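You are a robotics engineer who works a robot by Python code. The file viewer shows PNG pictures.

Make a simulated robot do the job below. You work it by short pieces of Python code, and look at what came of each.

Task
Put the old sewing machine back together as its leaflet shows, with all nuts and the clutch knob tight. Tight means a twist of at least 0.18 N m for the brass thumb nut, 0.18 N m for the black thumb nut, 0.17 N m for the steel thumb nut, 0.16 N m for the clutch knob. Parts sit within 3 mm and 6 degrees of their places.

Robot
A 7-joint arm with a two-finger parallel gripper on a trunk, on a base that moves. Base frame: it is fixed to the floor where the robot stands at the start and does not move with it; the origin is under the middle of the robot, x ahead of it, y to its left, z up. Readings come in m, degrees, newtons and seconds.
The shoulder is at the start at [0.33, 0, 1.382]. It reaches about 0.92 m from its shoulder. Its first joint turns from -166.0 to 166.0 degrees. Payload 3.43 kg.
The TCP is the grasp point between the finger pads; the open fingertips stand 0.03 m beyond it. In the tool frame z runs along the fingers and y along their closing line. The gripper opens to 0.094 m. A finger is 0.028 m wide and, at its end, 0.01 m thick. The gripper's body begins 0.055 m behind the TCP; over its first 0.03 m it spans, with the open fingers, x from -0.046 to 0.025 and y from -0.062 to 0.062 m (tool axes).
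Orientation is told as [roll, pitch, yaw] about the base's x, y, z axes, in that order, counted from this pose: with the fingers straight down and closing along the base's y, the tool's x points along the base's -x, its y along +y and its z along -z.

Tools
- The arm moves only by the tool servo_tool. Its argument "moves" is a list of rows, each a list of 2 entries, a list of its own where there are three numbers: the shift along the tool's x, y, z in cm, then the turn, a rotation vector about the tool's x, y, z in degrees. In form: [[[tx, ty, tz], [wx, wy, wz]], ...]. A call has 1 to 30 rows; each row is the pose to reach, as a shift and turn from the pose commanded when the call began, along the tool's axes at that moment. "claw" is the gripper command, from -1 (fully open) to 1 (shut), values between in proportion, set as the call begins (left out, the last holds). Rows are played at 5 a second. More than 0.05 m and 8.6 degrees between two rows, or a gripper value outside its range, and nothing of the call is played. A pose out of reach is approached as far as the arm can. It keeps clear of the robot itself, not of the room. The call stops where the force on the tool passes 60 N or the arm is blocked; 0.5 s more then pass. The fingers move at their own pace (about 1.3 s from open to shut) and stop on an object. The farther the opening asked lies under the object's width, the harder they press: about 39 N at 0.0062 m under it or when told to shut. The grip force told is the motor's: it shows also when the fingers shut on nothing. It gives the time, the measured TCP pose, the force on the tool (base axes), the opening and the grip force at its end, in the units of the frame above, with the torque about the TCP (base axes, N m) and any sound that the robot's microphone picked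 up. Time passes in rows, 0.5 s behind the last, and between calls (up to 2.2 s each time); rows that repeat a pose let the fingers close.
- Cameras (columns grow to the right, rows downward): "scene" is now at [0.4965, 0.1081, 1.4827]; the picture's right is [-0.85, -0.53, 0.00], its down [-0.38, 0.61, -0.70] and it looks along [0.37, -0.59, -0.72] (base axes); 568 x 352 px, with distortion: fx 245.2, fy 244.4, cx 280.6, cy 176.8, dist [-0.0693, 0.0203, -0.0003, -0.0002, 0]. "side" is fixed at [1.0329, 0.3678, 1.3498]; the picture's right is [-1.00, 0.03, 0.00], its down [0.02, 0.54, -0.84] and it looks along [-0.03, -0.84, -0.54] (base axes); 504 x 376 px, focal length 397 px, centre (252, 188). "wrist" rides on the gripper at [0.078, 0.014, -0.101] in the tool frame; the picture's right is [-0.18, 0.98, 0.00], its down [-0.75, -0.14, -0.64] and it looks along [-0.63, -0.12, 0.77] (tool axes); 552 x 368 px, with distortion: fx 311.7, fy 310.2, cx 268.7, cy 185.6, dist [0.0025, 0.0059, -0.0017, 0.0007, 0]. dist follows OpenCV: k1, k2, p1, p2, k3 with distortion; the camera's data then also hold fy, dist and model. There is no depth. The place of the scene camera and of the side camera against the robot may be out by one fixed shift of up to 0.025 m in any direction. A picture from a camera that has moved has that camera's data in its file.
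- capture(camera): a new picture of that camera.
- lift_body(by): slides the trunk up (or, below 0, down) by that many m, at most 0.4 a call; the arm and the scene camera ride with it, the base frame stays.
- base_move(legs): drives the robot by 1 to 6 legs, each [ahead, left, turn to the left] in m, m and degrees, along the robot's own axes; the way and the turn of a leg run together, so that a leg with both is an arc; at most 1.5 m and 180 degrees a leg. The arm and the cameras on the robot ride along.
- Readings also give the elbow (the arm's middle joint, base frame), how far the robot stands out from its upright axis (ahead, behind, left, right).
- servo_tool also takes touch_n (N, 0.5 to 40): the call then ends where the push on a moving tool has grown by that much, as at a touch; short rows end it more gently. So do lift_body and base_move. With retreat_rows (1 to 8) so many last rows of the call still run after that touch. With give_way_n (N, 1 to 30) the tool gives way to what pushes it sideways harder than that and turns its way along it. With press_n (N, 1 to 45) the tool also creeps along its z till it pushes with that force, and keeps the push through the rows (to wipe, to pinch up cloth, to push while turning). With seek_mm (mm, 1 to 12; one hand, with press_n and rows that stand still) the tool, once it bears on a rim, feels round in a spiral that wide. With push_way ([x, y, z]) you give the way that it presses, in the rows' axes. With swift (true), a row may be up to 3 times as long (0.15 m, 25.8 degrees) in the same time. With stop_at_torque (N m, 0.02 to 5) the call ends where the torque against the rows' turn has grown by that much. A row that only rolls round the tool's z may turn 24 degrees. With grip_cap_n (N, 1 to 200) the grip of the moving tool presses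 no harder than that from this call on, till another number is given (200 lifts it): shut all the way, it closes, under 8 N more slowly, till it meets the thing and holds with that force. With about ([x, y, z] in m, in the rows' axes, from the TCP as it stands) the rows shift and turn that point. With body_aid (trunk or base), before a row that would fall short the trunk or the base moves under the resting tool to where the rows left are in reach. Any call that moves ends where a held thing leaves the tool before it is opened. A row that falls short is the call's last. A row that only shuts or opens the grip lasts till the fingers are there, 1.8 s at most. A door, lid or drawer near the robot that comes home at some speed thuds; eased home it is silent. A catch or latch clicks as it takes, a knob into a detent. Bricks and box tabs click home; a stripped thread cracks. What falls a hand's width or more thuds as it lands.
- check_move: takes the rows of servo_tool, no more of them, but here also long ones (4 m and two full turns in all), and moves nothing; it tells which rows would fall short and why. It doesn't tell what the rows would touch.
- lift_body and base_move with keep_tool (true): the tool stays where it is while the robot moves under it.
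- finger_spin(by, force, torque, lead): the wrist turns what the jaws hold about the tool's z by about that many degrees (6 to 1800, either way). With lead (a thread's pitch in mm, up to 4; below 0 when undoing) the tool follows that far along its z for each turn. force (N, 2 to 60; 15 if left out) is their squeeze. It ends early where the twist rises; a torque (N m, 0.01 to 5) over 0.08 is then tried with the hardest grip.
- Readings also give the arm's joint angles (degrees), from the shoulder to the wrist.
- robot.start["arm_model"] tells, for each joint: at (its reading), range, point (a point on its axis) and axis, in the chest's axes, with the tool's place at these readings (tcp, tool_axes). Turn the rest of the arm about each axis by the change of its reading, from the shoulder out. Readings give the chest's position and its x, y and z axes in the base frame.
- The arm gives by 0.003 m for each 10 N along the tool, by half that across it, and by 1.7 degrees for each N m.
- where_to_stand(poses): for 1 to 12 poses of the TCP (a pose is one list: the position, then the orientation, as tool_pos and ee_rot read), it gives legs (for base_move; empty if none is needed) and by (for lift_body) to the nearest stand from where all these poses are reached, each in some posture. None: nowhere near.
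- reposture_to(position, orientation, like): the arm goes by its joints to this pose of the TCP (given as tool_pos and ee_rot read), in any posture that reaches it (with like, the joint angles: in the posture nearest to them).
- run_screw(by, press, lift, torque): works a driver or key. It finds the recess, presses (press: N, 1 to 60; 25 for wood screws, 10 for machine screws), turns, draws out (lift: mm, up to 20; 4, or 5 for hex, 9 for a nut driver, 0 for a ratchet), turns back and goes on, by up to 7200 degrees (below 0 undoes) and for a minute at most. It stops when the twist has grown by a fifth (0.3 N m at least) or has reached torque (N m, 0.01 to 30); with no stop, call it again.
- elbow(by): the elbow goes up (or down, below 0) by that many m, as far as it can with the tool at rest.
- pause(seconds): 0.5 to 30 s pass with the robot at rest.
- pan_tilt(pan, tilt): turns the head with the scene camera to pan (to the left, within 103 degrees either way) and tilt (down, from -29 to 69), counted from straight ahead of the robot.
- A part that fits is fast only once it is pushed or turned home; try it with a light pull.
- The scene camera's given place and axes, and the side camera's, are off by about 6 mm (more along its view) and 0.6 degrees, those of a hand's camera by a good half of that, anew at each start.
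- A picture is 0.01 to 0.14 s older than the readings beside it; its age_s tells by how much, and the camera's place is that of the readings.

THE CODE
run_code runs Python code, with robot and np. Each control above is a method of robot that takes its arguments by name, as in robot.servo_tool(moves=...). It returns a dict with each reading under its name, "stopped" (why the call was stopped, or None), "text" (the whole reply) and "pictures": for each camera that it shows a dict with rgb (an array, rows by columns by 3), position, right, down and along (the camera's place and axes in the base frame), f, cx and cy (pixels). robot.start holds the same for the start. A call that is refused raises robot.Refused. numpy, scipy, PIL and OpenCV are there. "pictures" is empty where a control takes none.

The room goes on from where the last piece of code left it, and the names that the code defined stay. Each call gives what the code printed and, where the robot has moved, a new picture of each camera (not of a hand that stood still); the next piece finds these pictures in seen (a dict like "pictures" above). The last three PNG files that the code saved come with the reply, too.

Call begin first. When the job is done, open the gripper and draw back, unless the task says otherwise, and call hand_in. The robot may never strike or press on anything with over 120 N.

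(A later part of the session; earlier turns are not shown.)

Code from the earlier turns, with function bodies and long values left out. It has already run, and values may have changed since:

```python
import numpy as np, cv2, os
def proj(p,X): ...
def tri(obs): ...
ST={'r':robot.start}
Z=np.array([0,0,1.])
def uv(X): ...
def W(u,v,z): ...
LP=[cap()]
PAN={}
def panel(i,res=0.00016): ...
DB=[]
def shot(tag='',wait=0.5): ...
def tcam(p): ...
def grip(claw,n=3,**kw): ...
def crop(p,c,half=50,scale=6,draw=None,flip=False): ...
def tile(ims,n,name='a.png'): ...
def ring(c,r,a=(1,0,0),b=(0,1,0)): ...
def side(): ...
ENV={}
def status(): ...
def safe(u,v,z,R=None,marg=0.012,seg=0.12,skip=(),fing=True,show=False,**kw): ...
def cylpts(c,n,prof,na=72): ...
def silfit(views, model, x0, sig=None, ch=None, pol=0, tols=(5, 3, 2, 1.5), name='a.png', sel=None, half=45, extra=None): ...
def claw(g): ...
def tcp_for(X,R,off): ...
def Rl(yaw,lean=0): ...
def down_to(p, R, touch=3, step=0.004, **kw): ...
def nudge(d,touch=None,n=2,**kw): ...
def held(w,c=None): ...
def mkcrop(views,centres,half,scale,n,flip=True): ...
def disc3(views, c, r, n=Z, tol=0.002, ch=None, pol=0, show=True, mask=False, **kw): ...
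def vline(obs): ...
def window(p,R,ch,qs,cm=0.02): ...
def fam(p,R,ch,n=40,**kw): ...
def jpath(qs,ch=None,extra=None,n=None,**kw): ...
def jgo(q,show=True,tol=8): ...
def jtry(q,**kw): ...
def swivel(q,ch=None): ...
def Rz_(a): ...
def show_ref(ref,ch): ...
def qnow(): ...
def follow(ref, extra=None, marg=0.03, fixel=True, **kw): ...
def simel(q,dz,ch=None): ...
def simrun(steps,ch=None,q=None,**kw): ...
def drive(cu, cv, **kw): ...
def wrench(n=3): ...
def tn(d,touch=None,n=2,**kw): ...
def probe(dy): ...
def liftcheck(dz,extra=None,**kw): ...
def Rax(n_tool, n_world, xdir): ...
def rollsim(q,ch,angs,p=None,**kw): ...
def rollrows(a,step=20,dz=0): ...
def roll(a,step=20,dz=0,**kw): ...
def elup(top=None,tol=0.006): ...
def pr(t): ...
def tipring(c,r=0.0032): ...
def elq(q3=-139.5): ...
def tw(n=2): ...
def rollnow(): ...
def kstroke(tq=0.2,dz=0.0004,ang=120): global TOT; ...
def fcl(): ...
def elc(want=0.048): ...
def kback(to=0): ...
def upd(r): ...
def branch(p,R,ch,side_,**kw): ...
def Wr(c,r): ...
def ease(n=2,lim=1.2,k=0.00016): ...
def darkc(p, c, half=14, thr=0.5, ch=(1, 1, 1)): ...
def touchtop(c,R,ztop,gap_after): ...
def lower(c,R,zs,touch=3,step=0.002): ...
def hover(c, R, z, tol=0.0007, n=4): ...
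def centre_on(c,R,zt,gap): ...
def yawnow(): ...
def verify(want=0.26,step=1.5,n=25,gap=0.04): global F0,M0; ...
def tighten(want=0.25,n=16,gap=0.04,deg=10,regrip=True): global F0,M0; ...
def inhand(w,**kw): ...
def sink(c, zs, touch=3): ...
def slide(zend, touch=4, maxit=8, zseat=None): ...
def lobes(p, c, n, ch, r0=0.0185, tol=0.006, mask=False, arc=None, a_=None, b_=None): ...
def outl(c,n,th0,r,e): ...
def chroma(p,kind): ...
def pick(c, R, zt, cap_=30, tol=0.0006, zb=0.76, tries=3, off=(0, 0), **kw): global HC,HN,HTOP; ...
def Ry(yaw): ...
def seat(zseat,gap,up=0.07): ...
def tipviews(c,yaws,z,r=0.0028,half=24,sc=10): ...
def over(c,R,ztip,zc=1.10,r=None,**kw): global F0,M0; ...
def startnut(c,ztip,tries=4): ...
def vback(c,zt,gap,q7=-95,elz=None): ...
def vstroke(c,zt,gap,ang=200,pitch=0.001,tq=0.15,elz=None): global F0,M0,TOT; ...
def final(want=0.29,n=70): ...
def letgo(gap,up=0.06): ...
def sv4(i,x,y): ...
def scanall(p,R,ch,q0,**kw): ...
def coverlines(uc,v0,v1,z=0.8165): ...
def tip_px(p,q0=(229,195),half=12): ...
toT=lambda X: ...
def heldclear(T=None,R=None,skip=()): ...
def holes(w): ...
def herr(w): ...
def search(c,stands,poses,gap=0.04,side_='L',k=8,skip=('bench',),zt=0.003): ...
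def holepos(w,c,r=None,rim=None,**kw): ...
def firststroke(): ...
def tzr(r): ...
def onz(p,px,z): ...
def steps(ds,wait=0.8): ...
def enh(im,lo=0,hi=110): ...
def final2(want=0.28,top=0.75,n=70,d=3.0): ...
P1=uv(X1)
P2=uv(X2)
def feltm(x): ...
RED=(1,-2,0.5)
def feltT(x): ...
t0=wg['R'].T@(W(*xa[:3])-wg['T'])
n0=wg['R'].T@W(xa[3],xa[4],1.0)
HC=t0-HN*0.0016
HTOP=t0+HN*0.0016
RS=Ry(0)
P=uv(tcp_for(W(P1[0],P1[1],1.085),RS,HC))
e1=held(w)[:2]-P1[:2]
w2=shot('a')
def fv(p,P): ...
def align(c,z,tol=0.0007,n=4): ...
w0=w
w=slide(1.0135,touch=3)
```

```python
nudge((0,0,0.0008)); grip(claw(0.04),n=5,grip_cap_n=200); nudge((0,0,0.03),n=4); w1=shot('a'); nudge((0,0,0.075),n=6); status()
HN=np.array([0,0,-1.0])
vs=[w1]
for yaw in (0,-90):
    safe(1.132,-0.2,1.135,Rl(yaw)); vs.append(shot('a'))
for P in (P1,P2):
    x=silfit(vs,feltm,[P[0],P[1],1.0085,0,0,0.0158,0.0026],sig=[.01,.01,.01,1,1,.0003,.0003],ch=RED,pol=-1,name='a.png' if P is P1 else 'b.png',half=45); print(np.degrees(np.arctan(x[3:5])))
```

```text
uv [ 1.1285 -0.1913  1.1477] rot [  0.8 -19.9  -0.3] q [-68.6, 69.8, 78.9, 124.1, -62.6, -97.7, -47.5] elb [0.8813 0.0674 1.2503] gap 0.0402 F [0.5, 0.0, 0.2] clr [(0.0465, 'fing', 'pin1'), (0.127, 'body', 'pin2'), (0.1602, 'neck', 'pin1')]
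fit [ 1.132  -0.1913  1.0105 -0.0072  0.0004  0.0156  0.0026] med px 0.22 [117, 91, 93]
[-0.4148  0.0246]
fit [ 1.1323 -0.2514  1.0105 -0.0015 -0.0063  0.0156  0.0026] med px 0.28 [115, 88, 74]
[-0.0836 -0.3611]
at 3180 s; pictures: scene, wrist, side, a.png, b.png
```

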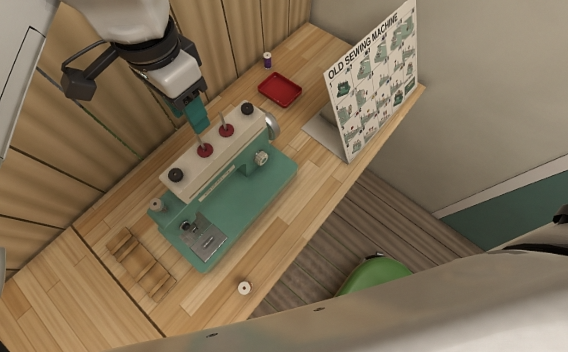

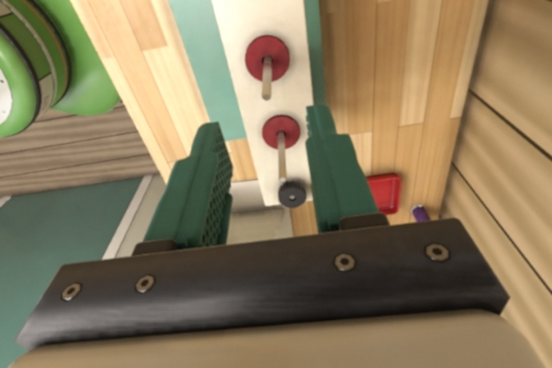

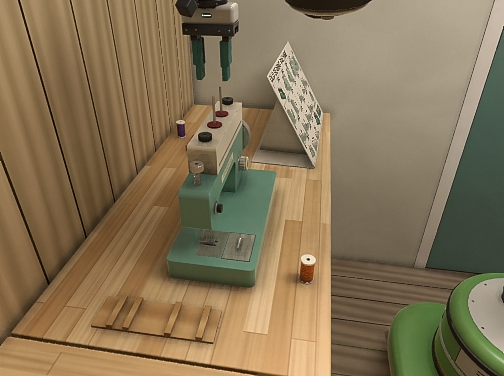

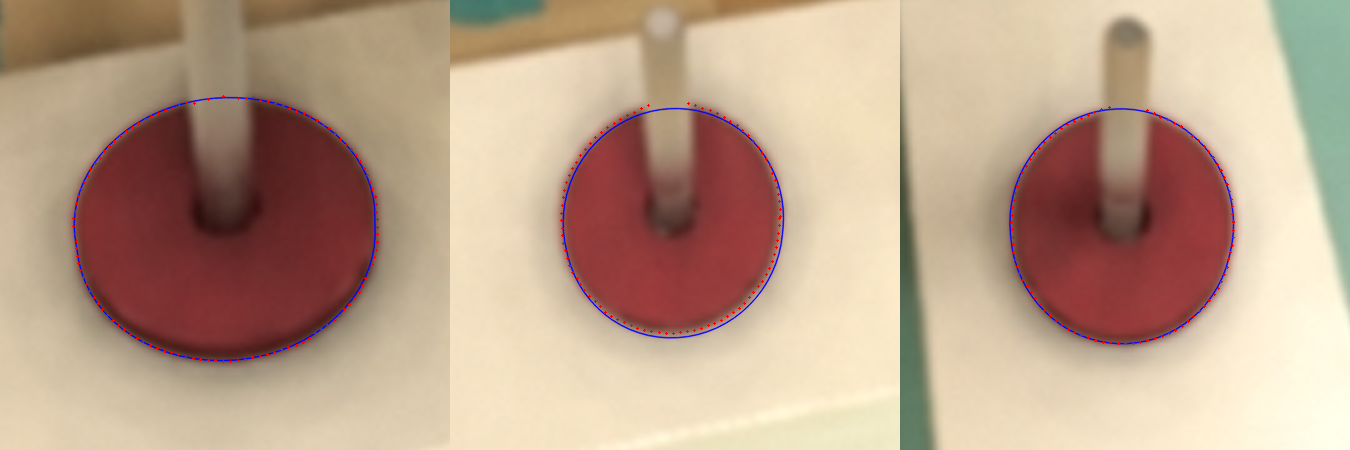

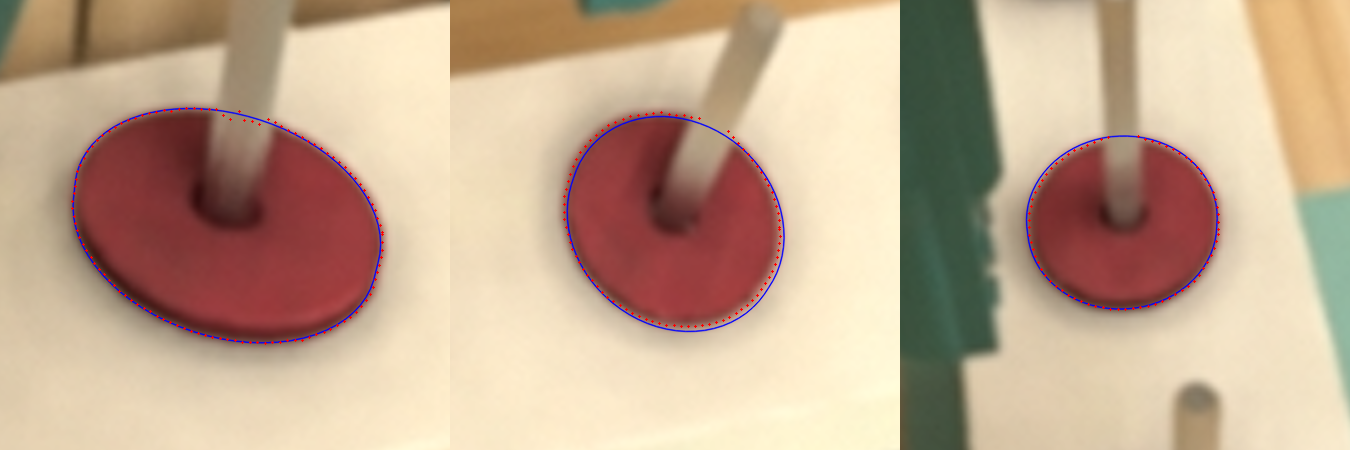

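```python
import os, collections
print(collections.Counter(p.get('tag') for p in DB).most_common(80))
print([f for f in os.listdir('.')][:80])
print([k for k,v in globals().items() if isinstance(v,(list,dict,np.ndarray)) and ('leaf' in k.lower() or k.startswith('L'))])
```

```text
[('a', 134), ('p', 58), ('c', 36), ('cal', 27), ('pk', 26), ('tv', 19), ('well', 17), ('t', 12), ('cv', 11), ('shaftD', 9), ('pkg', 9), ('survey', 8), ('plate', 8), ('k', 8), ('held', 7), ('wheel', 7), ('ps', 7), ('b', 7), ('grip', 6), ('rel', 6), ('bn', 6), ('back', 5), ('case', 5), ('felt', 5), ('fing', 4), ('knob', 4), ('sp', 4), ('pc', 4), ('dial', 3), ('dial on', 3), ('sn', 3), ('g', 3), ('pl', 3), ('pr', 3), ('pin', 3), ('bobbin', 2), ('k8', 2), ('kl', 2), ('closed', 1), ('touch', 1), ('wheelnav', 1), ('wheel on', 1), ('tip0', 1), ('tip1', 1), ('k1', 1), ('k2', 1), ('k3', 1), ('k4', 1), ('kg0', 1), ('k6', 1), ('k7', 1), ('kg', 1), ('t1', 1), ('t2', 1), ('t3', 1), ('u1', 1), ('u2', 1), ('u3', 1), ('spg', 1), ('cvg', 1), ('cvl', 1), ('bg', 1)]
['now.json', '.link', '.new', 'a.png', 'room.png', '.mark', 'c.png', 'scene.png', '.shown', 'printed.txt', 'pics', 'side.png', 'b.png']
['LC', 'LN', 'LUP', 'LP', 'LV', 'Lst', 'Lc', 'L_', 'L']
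at 3180 s; pictures: none, as the robot has not moved
```

```python
for k in ['LC','LN','LUP','LP','LV','Lst','Lc','L_','L']:
    v=globals()[k]; print(k,type(v),len(v), (v if isinstance(v,np.ndarray) and v.size<10 else type(v[0]) if not isinstance(v,dict) else list(v)[:8]))
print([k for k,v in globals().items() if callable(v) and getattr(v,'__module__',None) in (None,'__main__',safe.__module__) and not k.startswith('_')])
```

```text
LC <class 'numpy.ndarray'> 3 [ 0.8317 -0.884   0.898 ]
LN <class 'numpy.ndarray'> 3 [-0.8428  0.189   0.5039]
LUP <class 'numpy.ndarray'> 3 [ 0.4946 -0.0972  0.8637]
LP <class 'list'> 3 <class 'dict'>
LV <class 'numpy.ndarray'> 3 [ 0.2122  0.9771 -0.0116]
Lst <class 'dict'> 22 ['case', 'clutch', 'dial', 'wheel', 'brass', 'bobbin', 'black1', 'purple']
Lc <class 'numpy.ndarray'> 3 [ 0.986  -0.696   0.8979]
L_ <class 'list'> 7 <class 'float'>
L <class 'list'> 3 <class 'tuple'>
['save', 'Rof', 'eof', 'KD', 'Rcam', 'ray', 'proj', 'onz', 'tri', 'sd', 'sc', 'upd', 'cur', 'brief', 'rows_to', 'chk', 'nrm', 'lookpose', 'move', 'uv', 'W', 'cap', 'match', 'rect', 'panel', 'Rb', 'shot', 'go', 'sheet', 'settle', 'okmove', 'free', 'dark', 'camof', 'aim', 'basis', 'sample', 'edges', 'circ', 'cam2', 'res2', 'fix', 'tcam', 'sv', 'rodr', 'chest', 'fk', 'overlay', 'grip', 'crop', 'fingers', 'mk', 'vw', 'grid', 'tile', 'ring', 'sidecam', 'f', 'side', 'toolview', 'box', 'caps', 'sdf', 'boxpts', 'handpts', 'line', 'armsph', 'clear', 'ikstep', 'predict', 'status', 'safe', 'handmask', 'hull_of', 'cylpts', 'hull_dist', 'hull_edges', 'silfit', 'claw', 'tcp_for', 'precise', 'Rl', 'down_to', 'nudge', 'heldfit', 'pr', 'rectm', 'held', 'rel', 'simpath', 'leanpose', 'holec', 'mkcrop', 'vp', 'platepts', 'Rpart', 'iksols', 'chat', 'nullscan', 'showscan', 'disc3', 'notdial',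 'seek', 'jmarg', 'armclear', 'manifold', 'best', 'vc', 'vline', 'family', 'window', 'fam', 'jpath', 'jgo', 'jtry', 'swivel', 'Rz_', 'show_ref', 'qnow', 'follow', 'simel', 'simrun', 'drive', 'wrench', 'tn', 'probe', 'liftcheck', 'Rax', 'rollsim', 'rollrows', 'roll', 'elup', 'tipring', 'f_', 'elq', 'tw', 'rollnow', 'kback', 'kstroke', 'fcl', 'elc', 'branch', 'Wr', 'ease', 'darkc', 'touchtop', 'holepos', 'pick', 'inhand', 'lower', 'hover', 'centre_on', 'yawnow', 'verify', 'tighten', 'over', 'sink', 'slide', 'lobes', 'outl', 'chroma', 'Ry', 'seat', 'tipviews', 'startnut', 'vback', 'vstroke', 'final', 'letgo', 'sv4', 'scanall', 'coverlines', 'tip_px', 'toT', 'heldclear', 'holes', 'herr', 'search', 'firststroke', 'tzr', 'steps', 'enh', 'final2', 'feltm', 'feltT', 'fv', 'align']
at 3180 s; pictures: none, as the robot has not moved
```

```python
print([list(p.keys())[:4] for p in LP])
tile([p['rgb'] for p in LP],3)
print(os.listdir('pics')[:10], len(os.listdir('pics')))
```

```text
[['position', 'right', 'down', 'along'], ['position', 'right', 'down', 'along'], ['position', 'right', 'down', 'along']]
['1545_wrist.json', '115_wrist.png', '516_wrist.png', '4381_side.png', '3718_wrist.json', '001_scene.png', '1262_wrist.json', '2320_wrist.png', '2170_side.json', '3009_side.png'] 2606
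at 3180 s; pictures: a.png
```

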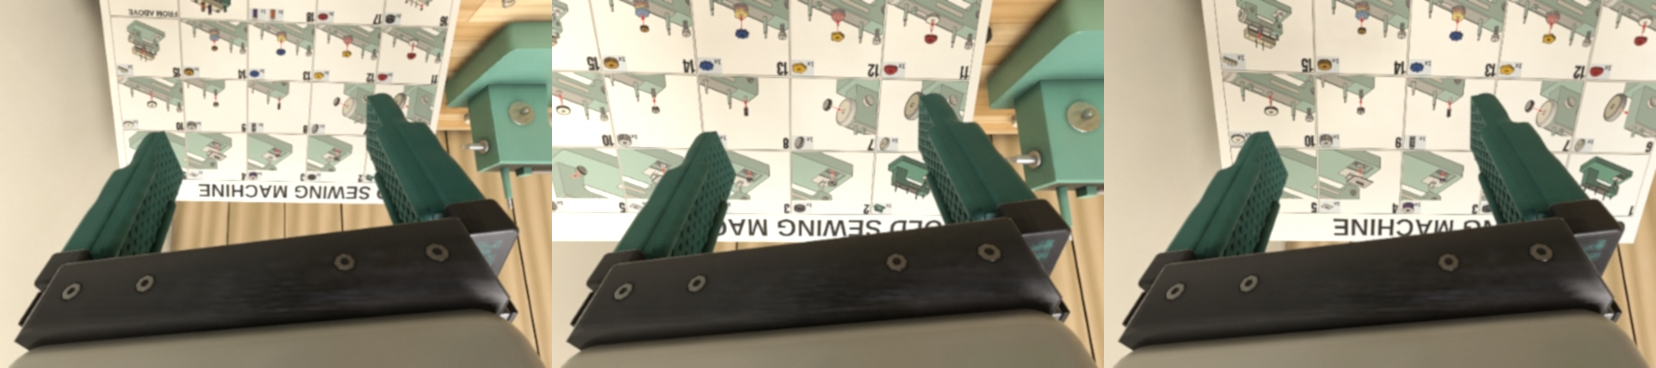

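```python
print(type(PAN), list(PAN.keys()) if isinstance(PAN,dict) else len(PAN))
ks=[k for k in (PAN.keys() if isinstance(PAN,dict) else range(len(PAN)))]
ks=sorted(ks)[-4:]; print(ks)
tile([panel(k,0.00012) for k in ks],2)
```

```text
<class 'dict'> [5, 4, 3, 2, 1, 6, 7, 8, 9, 10, 15, 14, 13, 12, 11, 16, 17, 18, 19, 20]
[17, 18, 19, 20]
at 3180 s; pictures: a.png
```

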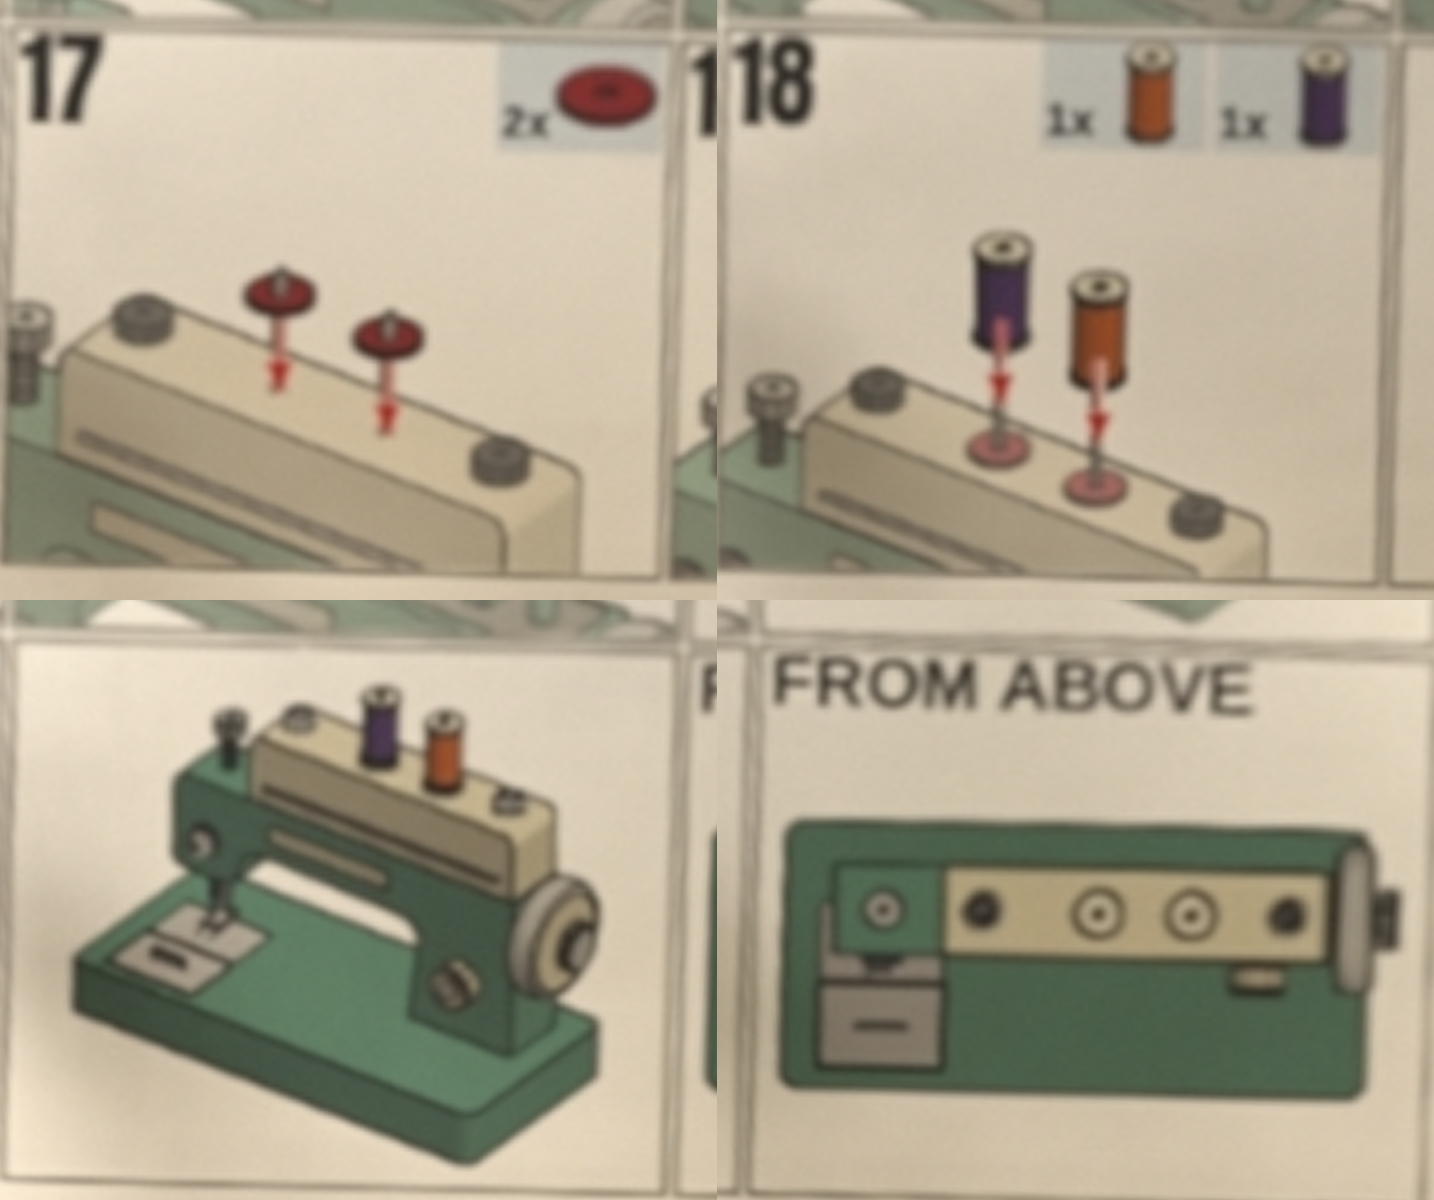

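```python
print('orange'); search((0.916,-0.034),[(0.72,-0.24),(0.65,-0.3),(0.68,-0.35),(0.6,-0.25)],[(0,0),(-90,0)],gap=0.05,k=8,zt=0.025,skip=('bench','spool'))
simrun([(1.0,-0.1,1.14,Rl(-90)),(0.93,-0.04,1.0,Rl(-90)),(0.916,-0.034,0.89,Rl(-90)),(0.916,-0.034,0.81,Rl(-90))],skip=('spool',))
print('purple'); search((1.369,-0.631),[(0.85,-0.52),(0.85,-0.4),(0.85,-0.3),(0.87,-0.56),(0.8,-0.56),(0.85,-0.22)],[(0,0),(20,0),(-20,0),(90,0),(-90,0),(0,15),(0,25),(0,35)],gap=0.05,k=24,zt=0.025,skip=('bench','purple'))
```

```text
orange
(0.0985, (0.65, -0.3), 0, 0, [(0.0821, 'body', 'bed'), (0.0821, 'fing', 'bed'), (0.1237, 'neck', 'bed')], array([-104.,   54.,  112.,   89.,  -52.,  -72.,    2.]), array([ 0.6101, -0.0074,  1.1455]))
(0.0985, (0.68, -0.35), 0, 0, [(0.0821, 'body', 'bed'), (0.0821, 'fing', 'bed'), (0.1237, 'neck', 'bed')], array([-112.,   52.,  108.,   86.,  -52.,  -73.,   13.]), array([ 0.6076, -0.0712,  1.1364]))
(0.0984, (0.72, -0.24), 0, 0, [(0.082, 'body', 'bed'), (0.082, 'fing', 'bed'), (0.1236, 'neck', 'bed')], array([-129.,   44.,  120.,  106.,  -37.,  -82.,    7.]), array([ 0.5912, -0.0302,  1.0932]))
(0.0984, (0.6, -0.25), 0, 0, [(0.082, 'body', 'bed'), (0.082, 'fing', 'bed'), (0.1236, 'neck', 'bed')], array([-95.,  52., 109.,  88., -50., -74.,  -6.]), array([0.612 , 0.0352, 1.1334]))
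(0.0712, (0.65, -0.3), -90, 0, [(0.0563, 'fing', 'bed'), (0.0745, 'body', 'bed'), (0.1237, 'neck', 'bed')], array([-104.,   54.,  112.,   89.,  -52.,  -72.,   92.]), array([ 0.6101, -0.0074,  1.1455]))
(0.0712, (0.68, -0.35), -90, 0, [(0.0563, 'fing', 'bed'), (0.0745, 'body', 'bed'), (0.1237, 'neck', 'bed')], array([-112.,   52.,  108.,   86.,  -52.,  -73.,  103.]), array([ 0.6076, -0.0712,  1.1364]))
(0.0712, (0.6, -0.25), -90, 0, [(0.0563, 'fing', 'bed'), (0.0744, 'body', 'bed'), (0.1236, 'neck', 'bed')], array([-111.,   13.,   79.,   95.,  -13.,  -97.,  120.]), array([ 0.6018, -0.1523,  1.0136]))
(0.0711, (0.72, -0.24), -90, 0, [(0.0562, 'fing', 'bed'), (0.0744, 'body', 'bed'), (0.1236, 'neck', 'bed')], array([-129.,   44.,  120.,  106.,  -37.,  -82.,   97.]), array([ 0.5912, -0.0302,  1.0932]))
   (1.0, -0.1, 1.14) [-90.  82.  90. 128. -84. -95.  52.] 0.0 (0.0332, 'fing', 'pin1') [0.7584 0.124  1.3233] (0.2859, 'fore2', 'pin1')
   (0.93, -0.04, 1.0) [-109.   75.  111.  125.  -65.  -83.   69.] 0.0 (0.1116, 'fing', 'cover') [0.6376 0.1034 1.2626] (0.2458, 'fore2', 'cover')
   (0.916, -0.034, 0.89) [-111.   67.  122.  114.  -55.  -73.   75.] 0.0 (0.0827, 'fing', 'bed') [0.6276 0.0802 1.2118] (0.2025, 'fore2', 'arm')
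   (0.916, -0.034, 0.81) [-110.   61.  127.  103.  -49.  -66.   78.] 0.0 (0.02, 'fing', 'bench') [0.6395 0.0605 1.1722] (0.1683, 'fore2', 'arm')
purple
(0.0438, (0.85, -0.52), 0, 35, [(0.0324, 'fing', 'tray'), (0.057, 'cam', 'tray'), (0.0595, 'body', 'wall')], array([-34.,  59., 113.,  84., -21., -56., -81.]), array([ 1.124 , -0.3738,  1.1673]))
(0.0438, (0.85, -0.4), 0, 35, [(0.0324, 'fing', 'tray'), (0.0571, 'cam', 'tray'), (0.0595, 'body', 'wall')], array([  -2.,   73.,  128.,   70.,  -37.,  -51., -108.]), array([ 1.1974, -0.4201,  1.24  ]))
(0.0438, (0.85, -0.3), 0, 35, [(0.0324, 'fing', 'tray'), (0.057, 'cam', 'tray'), (0.0595, 'body', 'wall')], array([  6.,  58., 101.,  56., -28., -58., -89.]), array([ 1.1574, -0.367 ,  1.1738]))
(0.0438, (0.87, -0.56), 0, 35, [(0.0324, 'fing', 'tray'), (0.057, 'cam', 'tray'), (0.0595, 'body', 'wall')], array([-42.,  60., 117.,  89., -19., -55., -81.]), array([ 1.1243, -0.3766,  1.1718]))
(0.0438, (0.8, -0.56), 0, 35, [(0.0324, 'fing', 'tray'), (0.057, 'cam', 'tray'), (0.0595, 'body', 'wall')], array([-35.,  61., 111.,  74., -27., -47., -73.]), array([ 1.0801, -0.4091,  1.1792]))
(0.0438, (0.85, -0.22), 0, 35, [(0.0324, 'fing', 'tray'), (0.057, 'cam', 'tray'), (0.0595, 'body', 'wall')], array([ 23.,  54.,  75.,  36., -19., -56., -78.]), array([ 1.1148, -0.3732,  1.1606]))
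(0.0398, (0.85, -0.4), 0, 25, [(0.0317, 'fing', 'wall'), (0.0407, 'body', 'wall'), (0.0411, 'fore2', 'wall')], array([-14.,  56.,  99.,  67., -35., -60., -72.]), array([ 1.1534, -0.3627,  1.1603]))
(0.0397, (0.85, -0.52), 0, 25, [(0.0316, 'fing', 'wall'), (0.0407, 'body', 'wall'), (0.0421, 'fore2', 'wall')], array([-32.,  60., 110.,  77., -38., -54., -69.]), array([ 1.1363, -0.383 ,  1.178 ]))
(0.0397, (0.85, -0.3), 0, 25, [(0.0316, 'fing', 'wall'), (0.0407, 'body', 'wall'), (0.0409, 'fore2', 'wall')], array([  6.,  56.,  91.,  49., -38., -58., -72.]), array([ 1.1531, -0.3675,  1.1673]))
(0.0397, (0.87, -0.56), 0, 25, [(0.0316, 'fing', 'wall'), (0.0407, 'body', 'wall'), (0.0422, 'fore2', 'wall')], array([-40.,  61., 114.,  83., -36., -54., -69.]), array([ 1.1358, -0.3844,  1.1799]))
(0.0397, (0.8, -0.56), 0, 25, [(0.0316, 'fing', 'wall'), (0.0407, 'body', 'wall'), (0.0473, 'fore2', 'wall')], array([-32.,  62., 108.,  66., -46., -47., -57.]), array([ 1.0916, -0.4222,  1.1865]))
(0.0397, (0.85, -0.22), 0, 25, [(0.0316, 'fing', 'wall'), (0.0407, 'body', 'wall'), (0.0493, 'fore2', 'wall')], array([ 30.,  47.,  31.,  31.,  -3., -59., -54.]), array([ 1.0957, -0.3825,  1.1451]))
(0.0271, (0.8, -0.56), 0, 15, [(0.0223, 'body', 'wall'), (0.024, 'elbow', 'leaflet'), (0.0256, 'fore2', 'wall')], array([-31.,  46.,  77.,  58., -39., -64., -31.]), array([ 1.0546, -0.4521,  1.1235]))
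(0.0266, (0.85, -0.3), 0, 15, [(0.0222, 'fore2', 'wall'), (0.0222, 'wrist', 'wall'), (0.0224, 'body', 'wall')], array([ 24.,  36.,  11.,  49.,   2., -72., -34.]), array([ 1.0737, -0.4073,  1.0954]))
(0.0226, (0.85, -0.4), 0, 15, [(0.0187, 'elbow', 'cover'), (0.0195, 'fore2', 'wall'), (0.0195, 'wrist', 'wall')], array([ -7.,  34.,  50.,  63., -16., -75., -37.]), array([ 1.0776, -0.4012,  1.0783]))
(0.0226, (0.87, -0.56), 0, 15, [(0.0188, 'fore2', 'wall'), (0.0188, 'wrist', 'wall'), (0.0224, 'body', 'wall')], array([-44.,  42.,  88.,  77., -34., -70., -38.]), array([ 1.0767, -0.4125,  1.1006]))
(0.0216, (0.85, -0.52), 0, 15, [(0.018, 'fore2', 'wall'), (0.018, 'wrist', 'wall'), (0.0224, 'body', 'wall')], array([-34.,  42.,  81.,  71., -33., -70., -39.]), array([ 1.0807, -0.4088,  1.1026]))
at 3180 s; pictures: none, as the robot has not moved
```

```python
grip(claw(0.05),n=3)
safe(1.0,-0.1,1.14,Rl(-90)); safe(0.93,-0.04,1.0,Rl(-90))
vs=[]
for yaw in (-90,0,80):
    safe(0.916,-0.034,0.895,Rl(yaw)); vs.append(shot('or'))
status()
def spm(x): return cylpts(W(x[0],x[1],0.76),Z,[(x[2],0.0),(x[2],x[3])])
cs=[proj(p,W(0.916,-0.034,0.79)) for p in vs]
tile([crop(p,q,55,5,[(Wr((0.916,-0.034,0.8135),0.0155),(0,0,255)),(Wr((0.916,-0.034,0.76),0.0155),(0,0,255))]) for p,q in zip(vs,cs)],3); f_=mkcrop(vs,cs,55,5,3,flip=False)
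```

```text
uv [ 0.915  -0.0358  0.8941] rot [ 0.5 -0.1 79.7] q [-136.1, 38.2, 111.1, 118.1, -35.7, -100.3, -67.0] elb [ 0.5865 -0.0655  1.0749] gap 0.0498 F [1.3, -0.5, -0.2] clr [(0.0512, 'fing', 'spool'), (0.1244, 'body', 'knob'), (0.159, 'neck', 'cover')]
at 3194 s; pictures: scene, wrist, side, a.png
```

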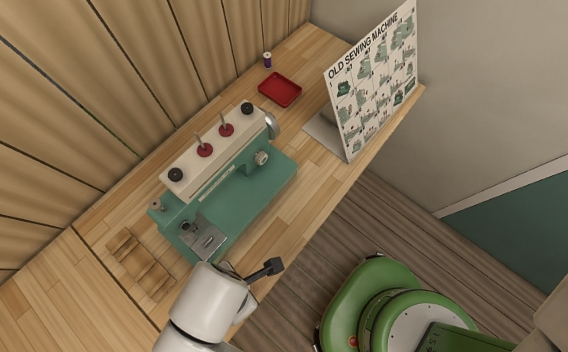

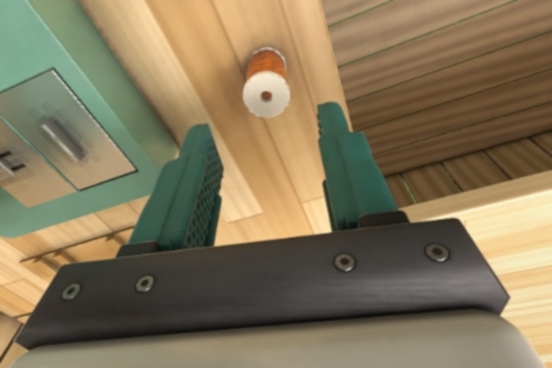

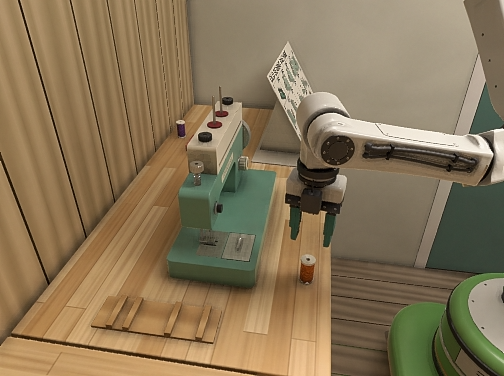

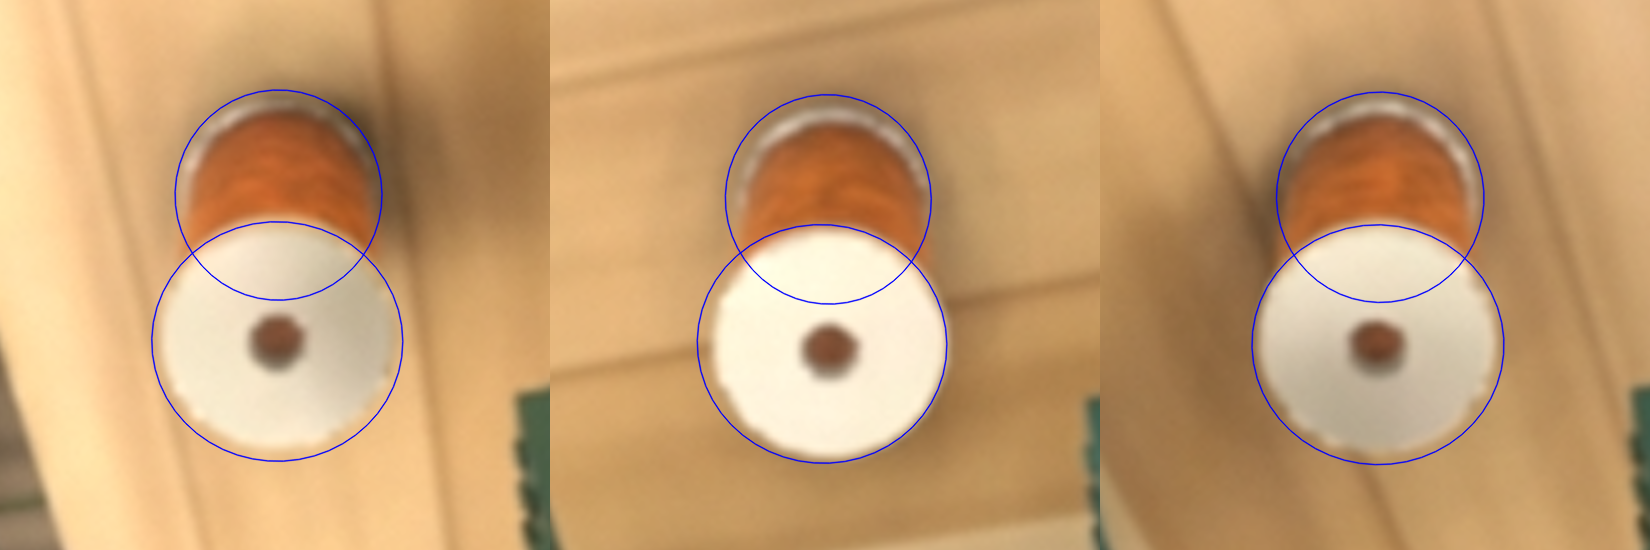

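```python
X,e=tri([f_(0,277,343),f_(1,830,352),f_(2,1378,349)]); print(uv(X),e)
BL=(0,0,1)
c,rr=disc3(vs,uv(X),0.0145,ch=BL,pol=-1); ch_,rh=disc3(vs,c,0.0036,tol=0.0014,ch=BL,pol=1)
sv_=side(); q=proj(sv_,W(0.916,-0.034,0.787)); tile([crop(sv_,q,24,16)],1)
```

```text
[ 0.9162 -0.0335  0.813 ] [0.3193 1.0283 0.8033]
disc [ 0.9163 -0.0337  0.8113] 0.0149 med 0.21
disc [ 0.9161 -0.0337  0.8128] 0.0034 med 0.18
at 3194 s; pictures: a.png
```

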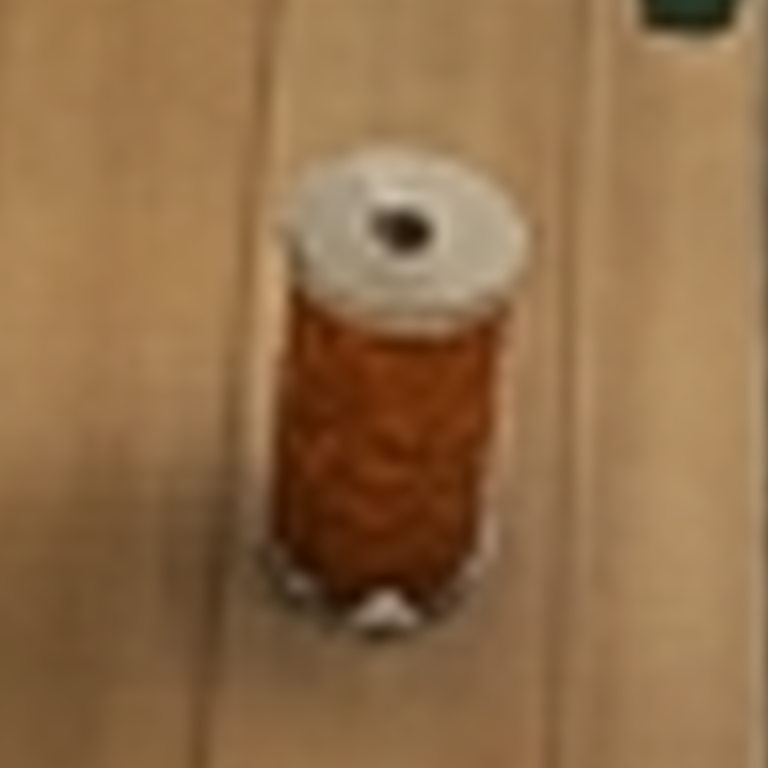

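```python
SO=(0.9162,-0.0336,0.8128); RSP=0.0147
safe(SO[0],SO[1],0.895,Rl(0)); safe(SO[0],SO[1],0.895,Rl(-90)); safe(SO[0],SO[1],0.855,Rl(-90),skip=('spool',)); w=shot('a')
c=holepos(w,SO,r=0.0034,ch=BL); print(c)
r=down_to(W(c[0],c[1],0.7918),Rl(-90),touch=2.5); w=shot('a'); print(r['stopped'],uv(w['T']),w['R'].T@(W(*c)-w['T'])); status()
def sv_sp(p,c,h=0.0528): return crop(p,(268,190),90,5,[(Wr((c[0],c[1],0.76+h),RSP),(0,0,255)),(Wr((c[0],c[1],0.76+h),0.0034),(0,0,255)),(Wr((c[0],c[1],0.76),RSP),(0,255,0))])
tile([sv_sp(w,c)],1)
```

```text
[ 0.9158 -0.034   0.8128]
None [ 0.9143 -0.0332  0.7922] [-0.0007  0.0014 -0.0206]
uv [ 0.9144 -0.0328  0.792 ] rot [ -0.2   0.4 -89.8] q [-100.2, 67.1, 134.4, 99.4, -53.0, -55.5, 69.1] elb [0.6851 0.0882 1.2052] gap 0.0498 F [0.5, -0.4, -0.1] clr [(0.0018, 'fing', 'bench'), (0.0301, 'body', 'spool'), (0.062, 'neck', 'spool')]
at 3207 s; pictures: scene, wrist, side, a.png
```

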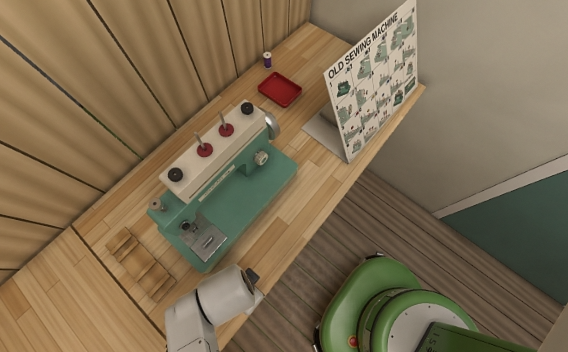

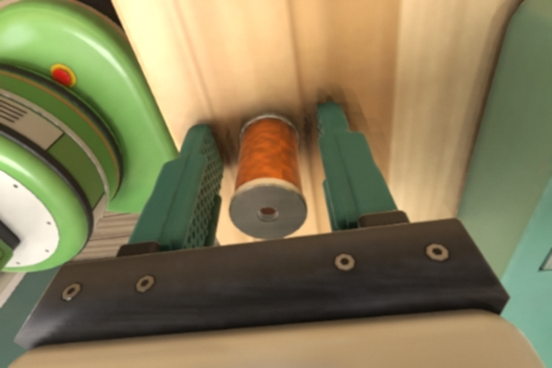

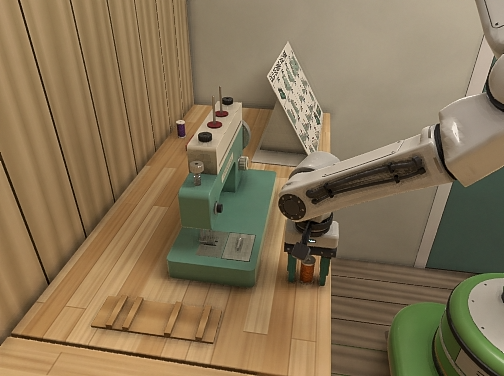

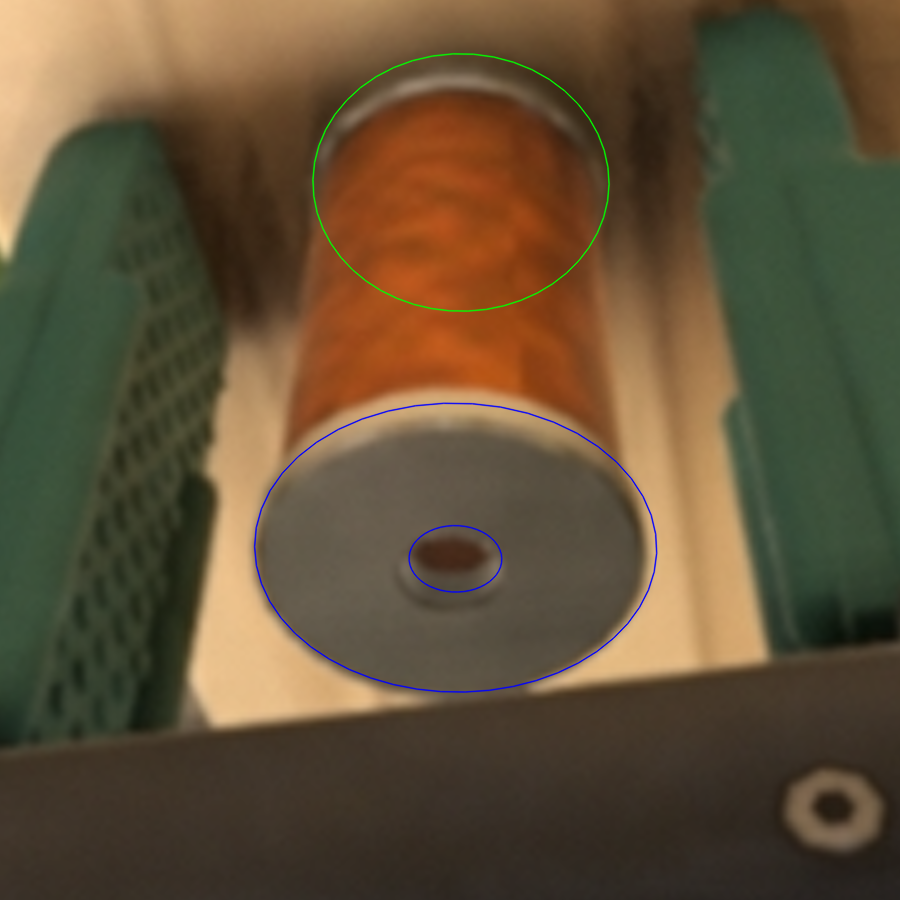

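```python
tn((-0.001,0.0008,0.0005),touch=2,n=3)
r=grip(1,n=7,grip_cap_n=15); wg=shot('sg'); print(r['finger_gap'],r['grip_force'],ST['r']['mean force'],uv(wg['T']))
r=nudge((0,0,0.07),n=8); w=shot('sg'); print(r['finger_gap'],r['stopped'])
def spT(p,x,h=0.0535):
    c=np.array([x,0.0002,uv(wg['T'])[2]-0.76])
    return crop(tcam(p),(268,180),85,5,[(ring(c-[0,0,h],RSP),(0,0,255)),(ring(c-[0,0,h],0.0036),(0,0,255)),(ring(c,RSP),(0,255,0)),(ring(c-[0,0,0.003],RSP),(0,255,0))])
tile([spT(wg,-0.001),spT(w,-0.001)],2)
```

```text
0.028 14.8 [-0.11, 0.11, -0.19] [ 0.9166 -0.0341  0.7911]
0.028 None
at 3214 s; pictures: scene, wrist, side, a.png
```

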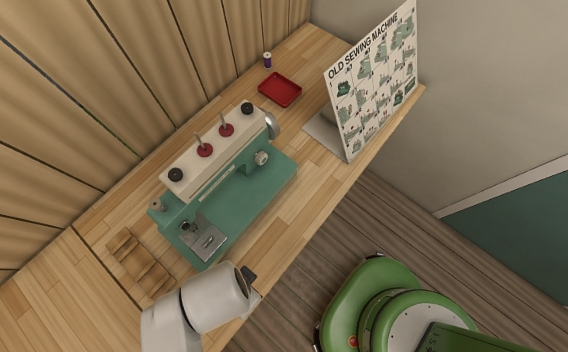

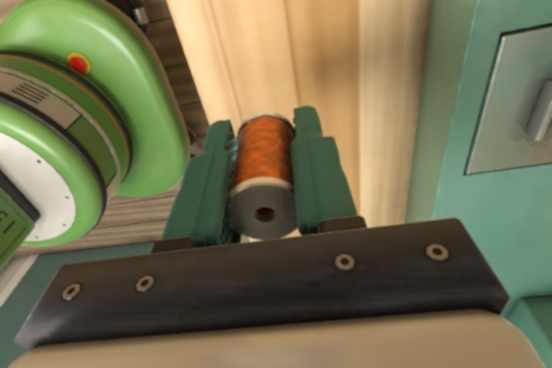

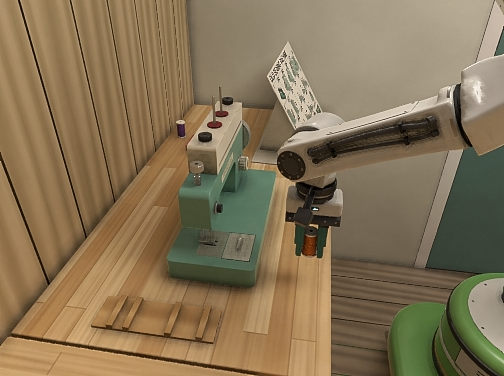

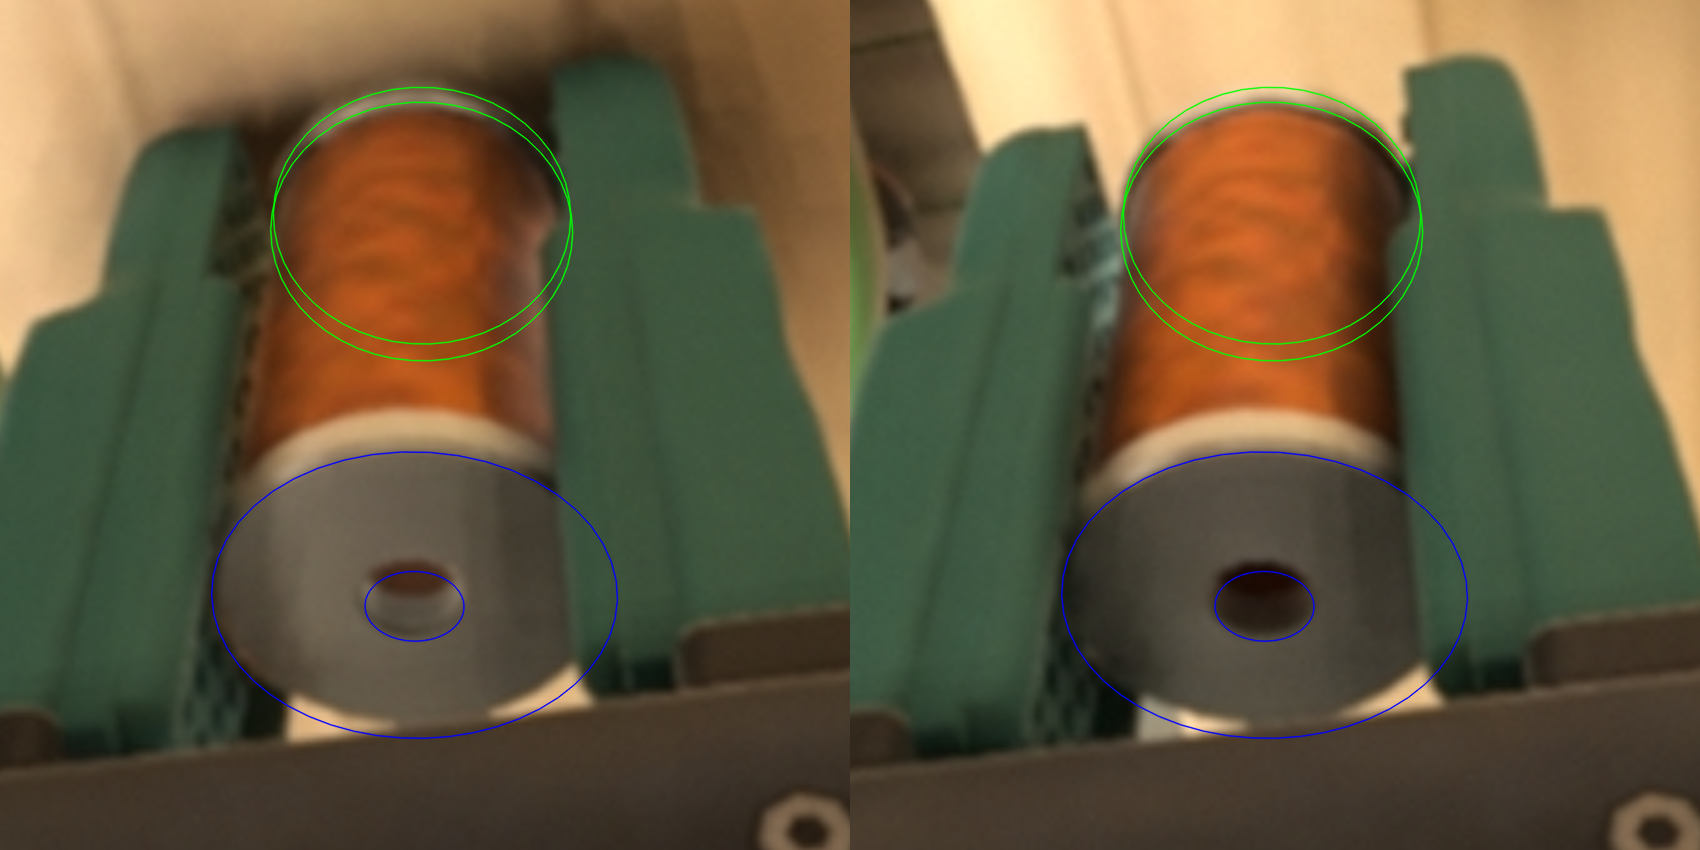

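```python
HN=wg['R'].T@Z; HC=np.array([-0.0006,0.0002,uv(wg['T'])[2]-0.76]); HTOP=HC+HN*0.0528; print(HN,HC)
ENV.pop('spool',None)
r=grip(1,n=3,grip_cap_n=22); print(r['finger_gap'])
safe(0.93,-0.04,1.0,Rl(-90)); safe(0.98,-0.1,1.15,Rl(-90)); RS=Ry(-90); safe(1.13,-0.25,1.15,RS,show=True)
P=uv(tcp_for(W(P2[0],P2[1],1.095),RS,HC)); safe(*P,RS,fing=False); w=shot('a'); print(held(w)); F0,M0=wrench(2)
e1=held(w)[:2]-P2[:2]; nudge((-e1[0]*0.5,-e1[1]*0.5,1.0755-held(w)[2]),touch=2,n=7); w2=shot('a'); print(held(w2))
def sview(p,P): return crop(p,(268,160),85,5,[(p['T']+ring(HC,0.0142)@p['R'].T,(0,0,255)),(p['T']+ring(HTOP,0.0142)@p['R'].T,(0,0,255)),(Wr(P,0.0025),(0,255,0)),(np.array([W(*P),W(P[0],P[1],1.011)]),(0,255,0))])
tile([sview(w,P2),sview(w2,P2)],2)
```

```text
[ 0.0073 -0.006  -1.    ] [-0.0006  0.0002  0.0311]
0.0279
   >> {'stops so far': 1}
t 3218.3 pos [0.9378, -0.2791, 1.1337] rot [0.2, 0.0, -101.2] F [0.3, -0.2, -1.0] M [-0.04, 0.01, -0.03] gap 0.0279 grip 22.7 stop stopped in row 3: the arm was blocked (arm near the robot's body); the commanded pose is now the measured one
   q [-94.3, 88.5, 93.7, 131.7, -86.3, -88.1, 52.3] elbow [0.74, -0.0121, 1.3513]
   | joints allow a turn about the tool's z of: [10.0, -220.0]
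   | stops so far: 1
   | stopped in row 3: the arm was blocked (arm near the robot's body); the commanded pose is now the measured one
Traceback (most recent call last):
  File "code309", line 4, in <module>
    safe(0.93,-0.04,1.0,Rl(-90)); safe(0.98,-0.1,1.15,Rl(-90)); RS=Ry(-90); safe(1.13,-0.25,1.15,RS,show=True)
                                  ~~~~^^^^^^^^^^^^^^^^^^^^^^^^
  File "code30", line 65, in safe
    if r['stopped']: brief(r); raise RuntimeError('stopped')
                               ^^^^^^^^^^^^^^^^^^^^^^^^^^^^^
RuntimeError: stopped
at 3218 s; pictures: scene, wrist, side
```

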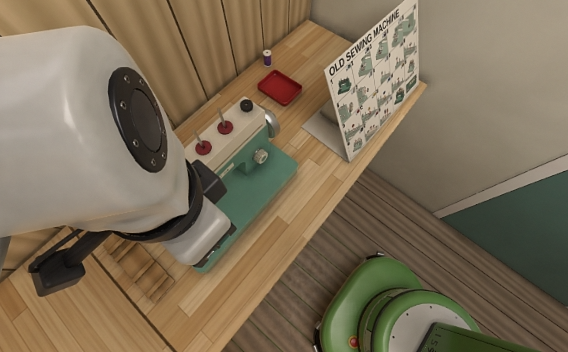

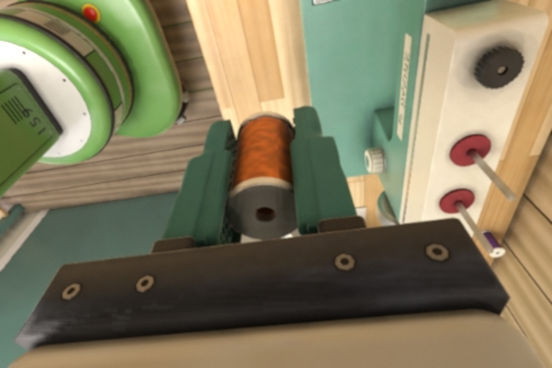

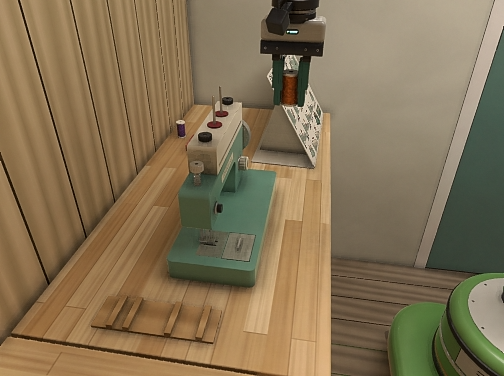

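```python
status(); print(uv(np.array(ST['r']['chest position'])))
safe(1.09,-0.08,1.135,Rl(-90),show=True); RS=Ry(-90); safe(1.13,-0.14,1.15,RS); safe(1.13,-0.25,1.15,RS,show=True)
P=uv(tcp_for(W(P2[0],P2[1],1.095),RS,HC)); safe(*P,RS,fing=False); w=shot('a'); print(held(w)); F0,M0=wrench(2)
e1=held(w)[:2]-P2[:2]; nudge((-e1[0]*0.5,-e1[1]*0.5,1.0755-held(w)[2]),touch=2,n=7); w2=shot('a'); print(held(w2))
def sview(p,P): return crop(p,(268,160),85,5,[(p['T']+ring(HC,0.0142)@p['R'].T,(0,0,255)),(p['T']+ring(HTOP,0.0142)@p['R'].T,(0,0,255)),(Wr(P,0.0025),(0,255,0)),(np.array([W(*P),W(P[0],P[1],1.011)]),(0,255,0))])
tile([sview(w,P2),sview(w2,P2)],2)
```

```text
uv [ 0.9739 -0.094   1.1337] rot [  0.2   0.  -90.1] q [-94.3, 88.5, 93.7, 131.7, -86.3, -88.1, 52.3] elb [0.7286 0.1301 1.3513] gap 0.0279 F [0.3, -0.2, -1.0] clr [(0.143, 'fing', 'cover'), (0.1734, 'body', 'pin1'), (0.2253, 'neck', 'pin1')]
[ 0.7196 -0.2441  1.3631]
   >> {'stops so far': 1}
uv [ 1.0908 -0.0787  1.1341] rot [  0.2   0.  -90.1] q [-79.7, 82.6, 87.2, 110.9, -84.0, -95.1, 59.3] elb [0.8203 0.1152 1.3127] gap 0.0279 F [-0.2, -0.3, -0.1] clr [(0.0873, 'fing', 'nutL'), (0.1415, 'body', 'pin1'), (0.1856, 'neck', 'pin1')]
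   >> {'stops so far': 1}
   >> {'stops so far': 1}
uv [ 1.1286 -0.2515  1.1491] rot [ -0.5   0.  -90.1] q [-53.8, 80.6, 84.0, 109.7, -83.5, -99.0, 35.1] elb [0.9666 0.0306 1.3114] gap 0.0279 F [-0.5, 0.9, -0.6] clr [(0.048, 'fing', 'pin2'), (0.1321, 'body', 'pin2'), (0.1649, 'neck', 'pin2')]
   >> {'stops so far': 1}
   >> {'stops so far': 1}
[ 1.1338 -0.2509  1.0953]
   >> {'stops so far': 1}
   >> {'stops so far': 1}
   >> {'stops so far': 1}
   >> {'stops so far': 1}
[ 1.1345 -0.2513  1.0742]
at 3226 s; pictures: scene, wrist, side, a.png
```

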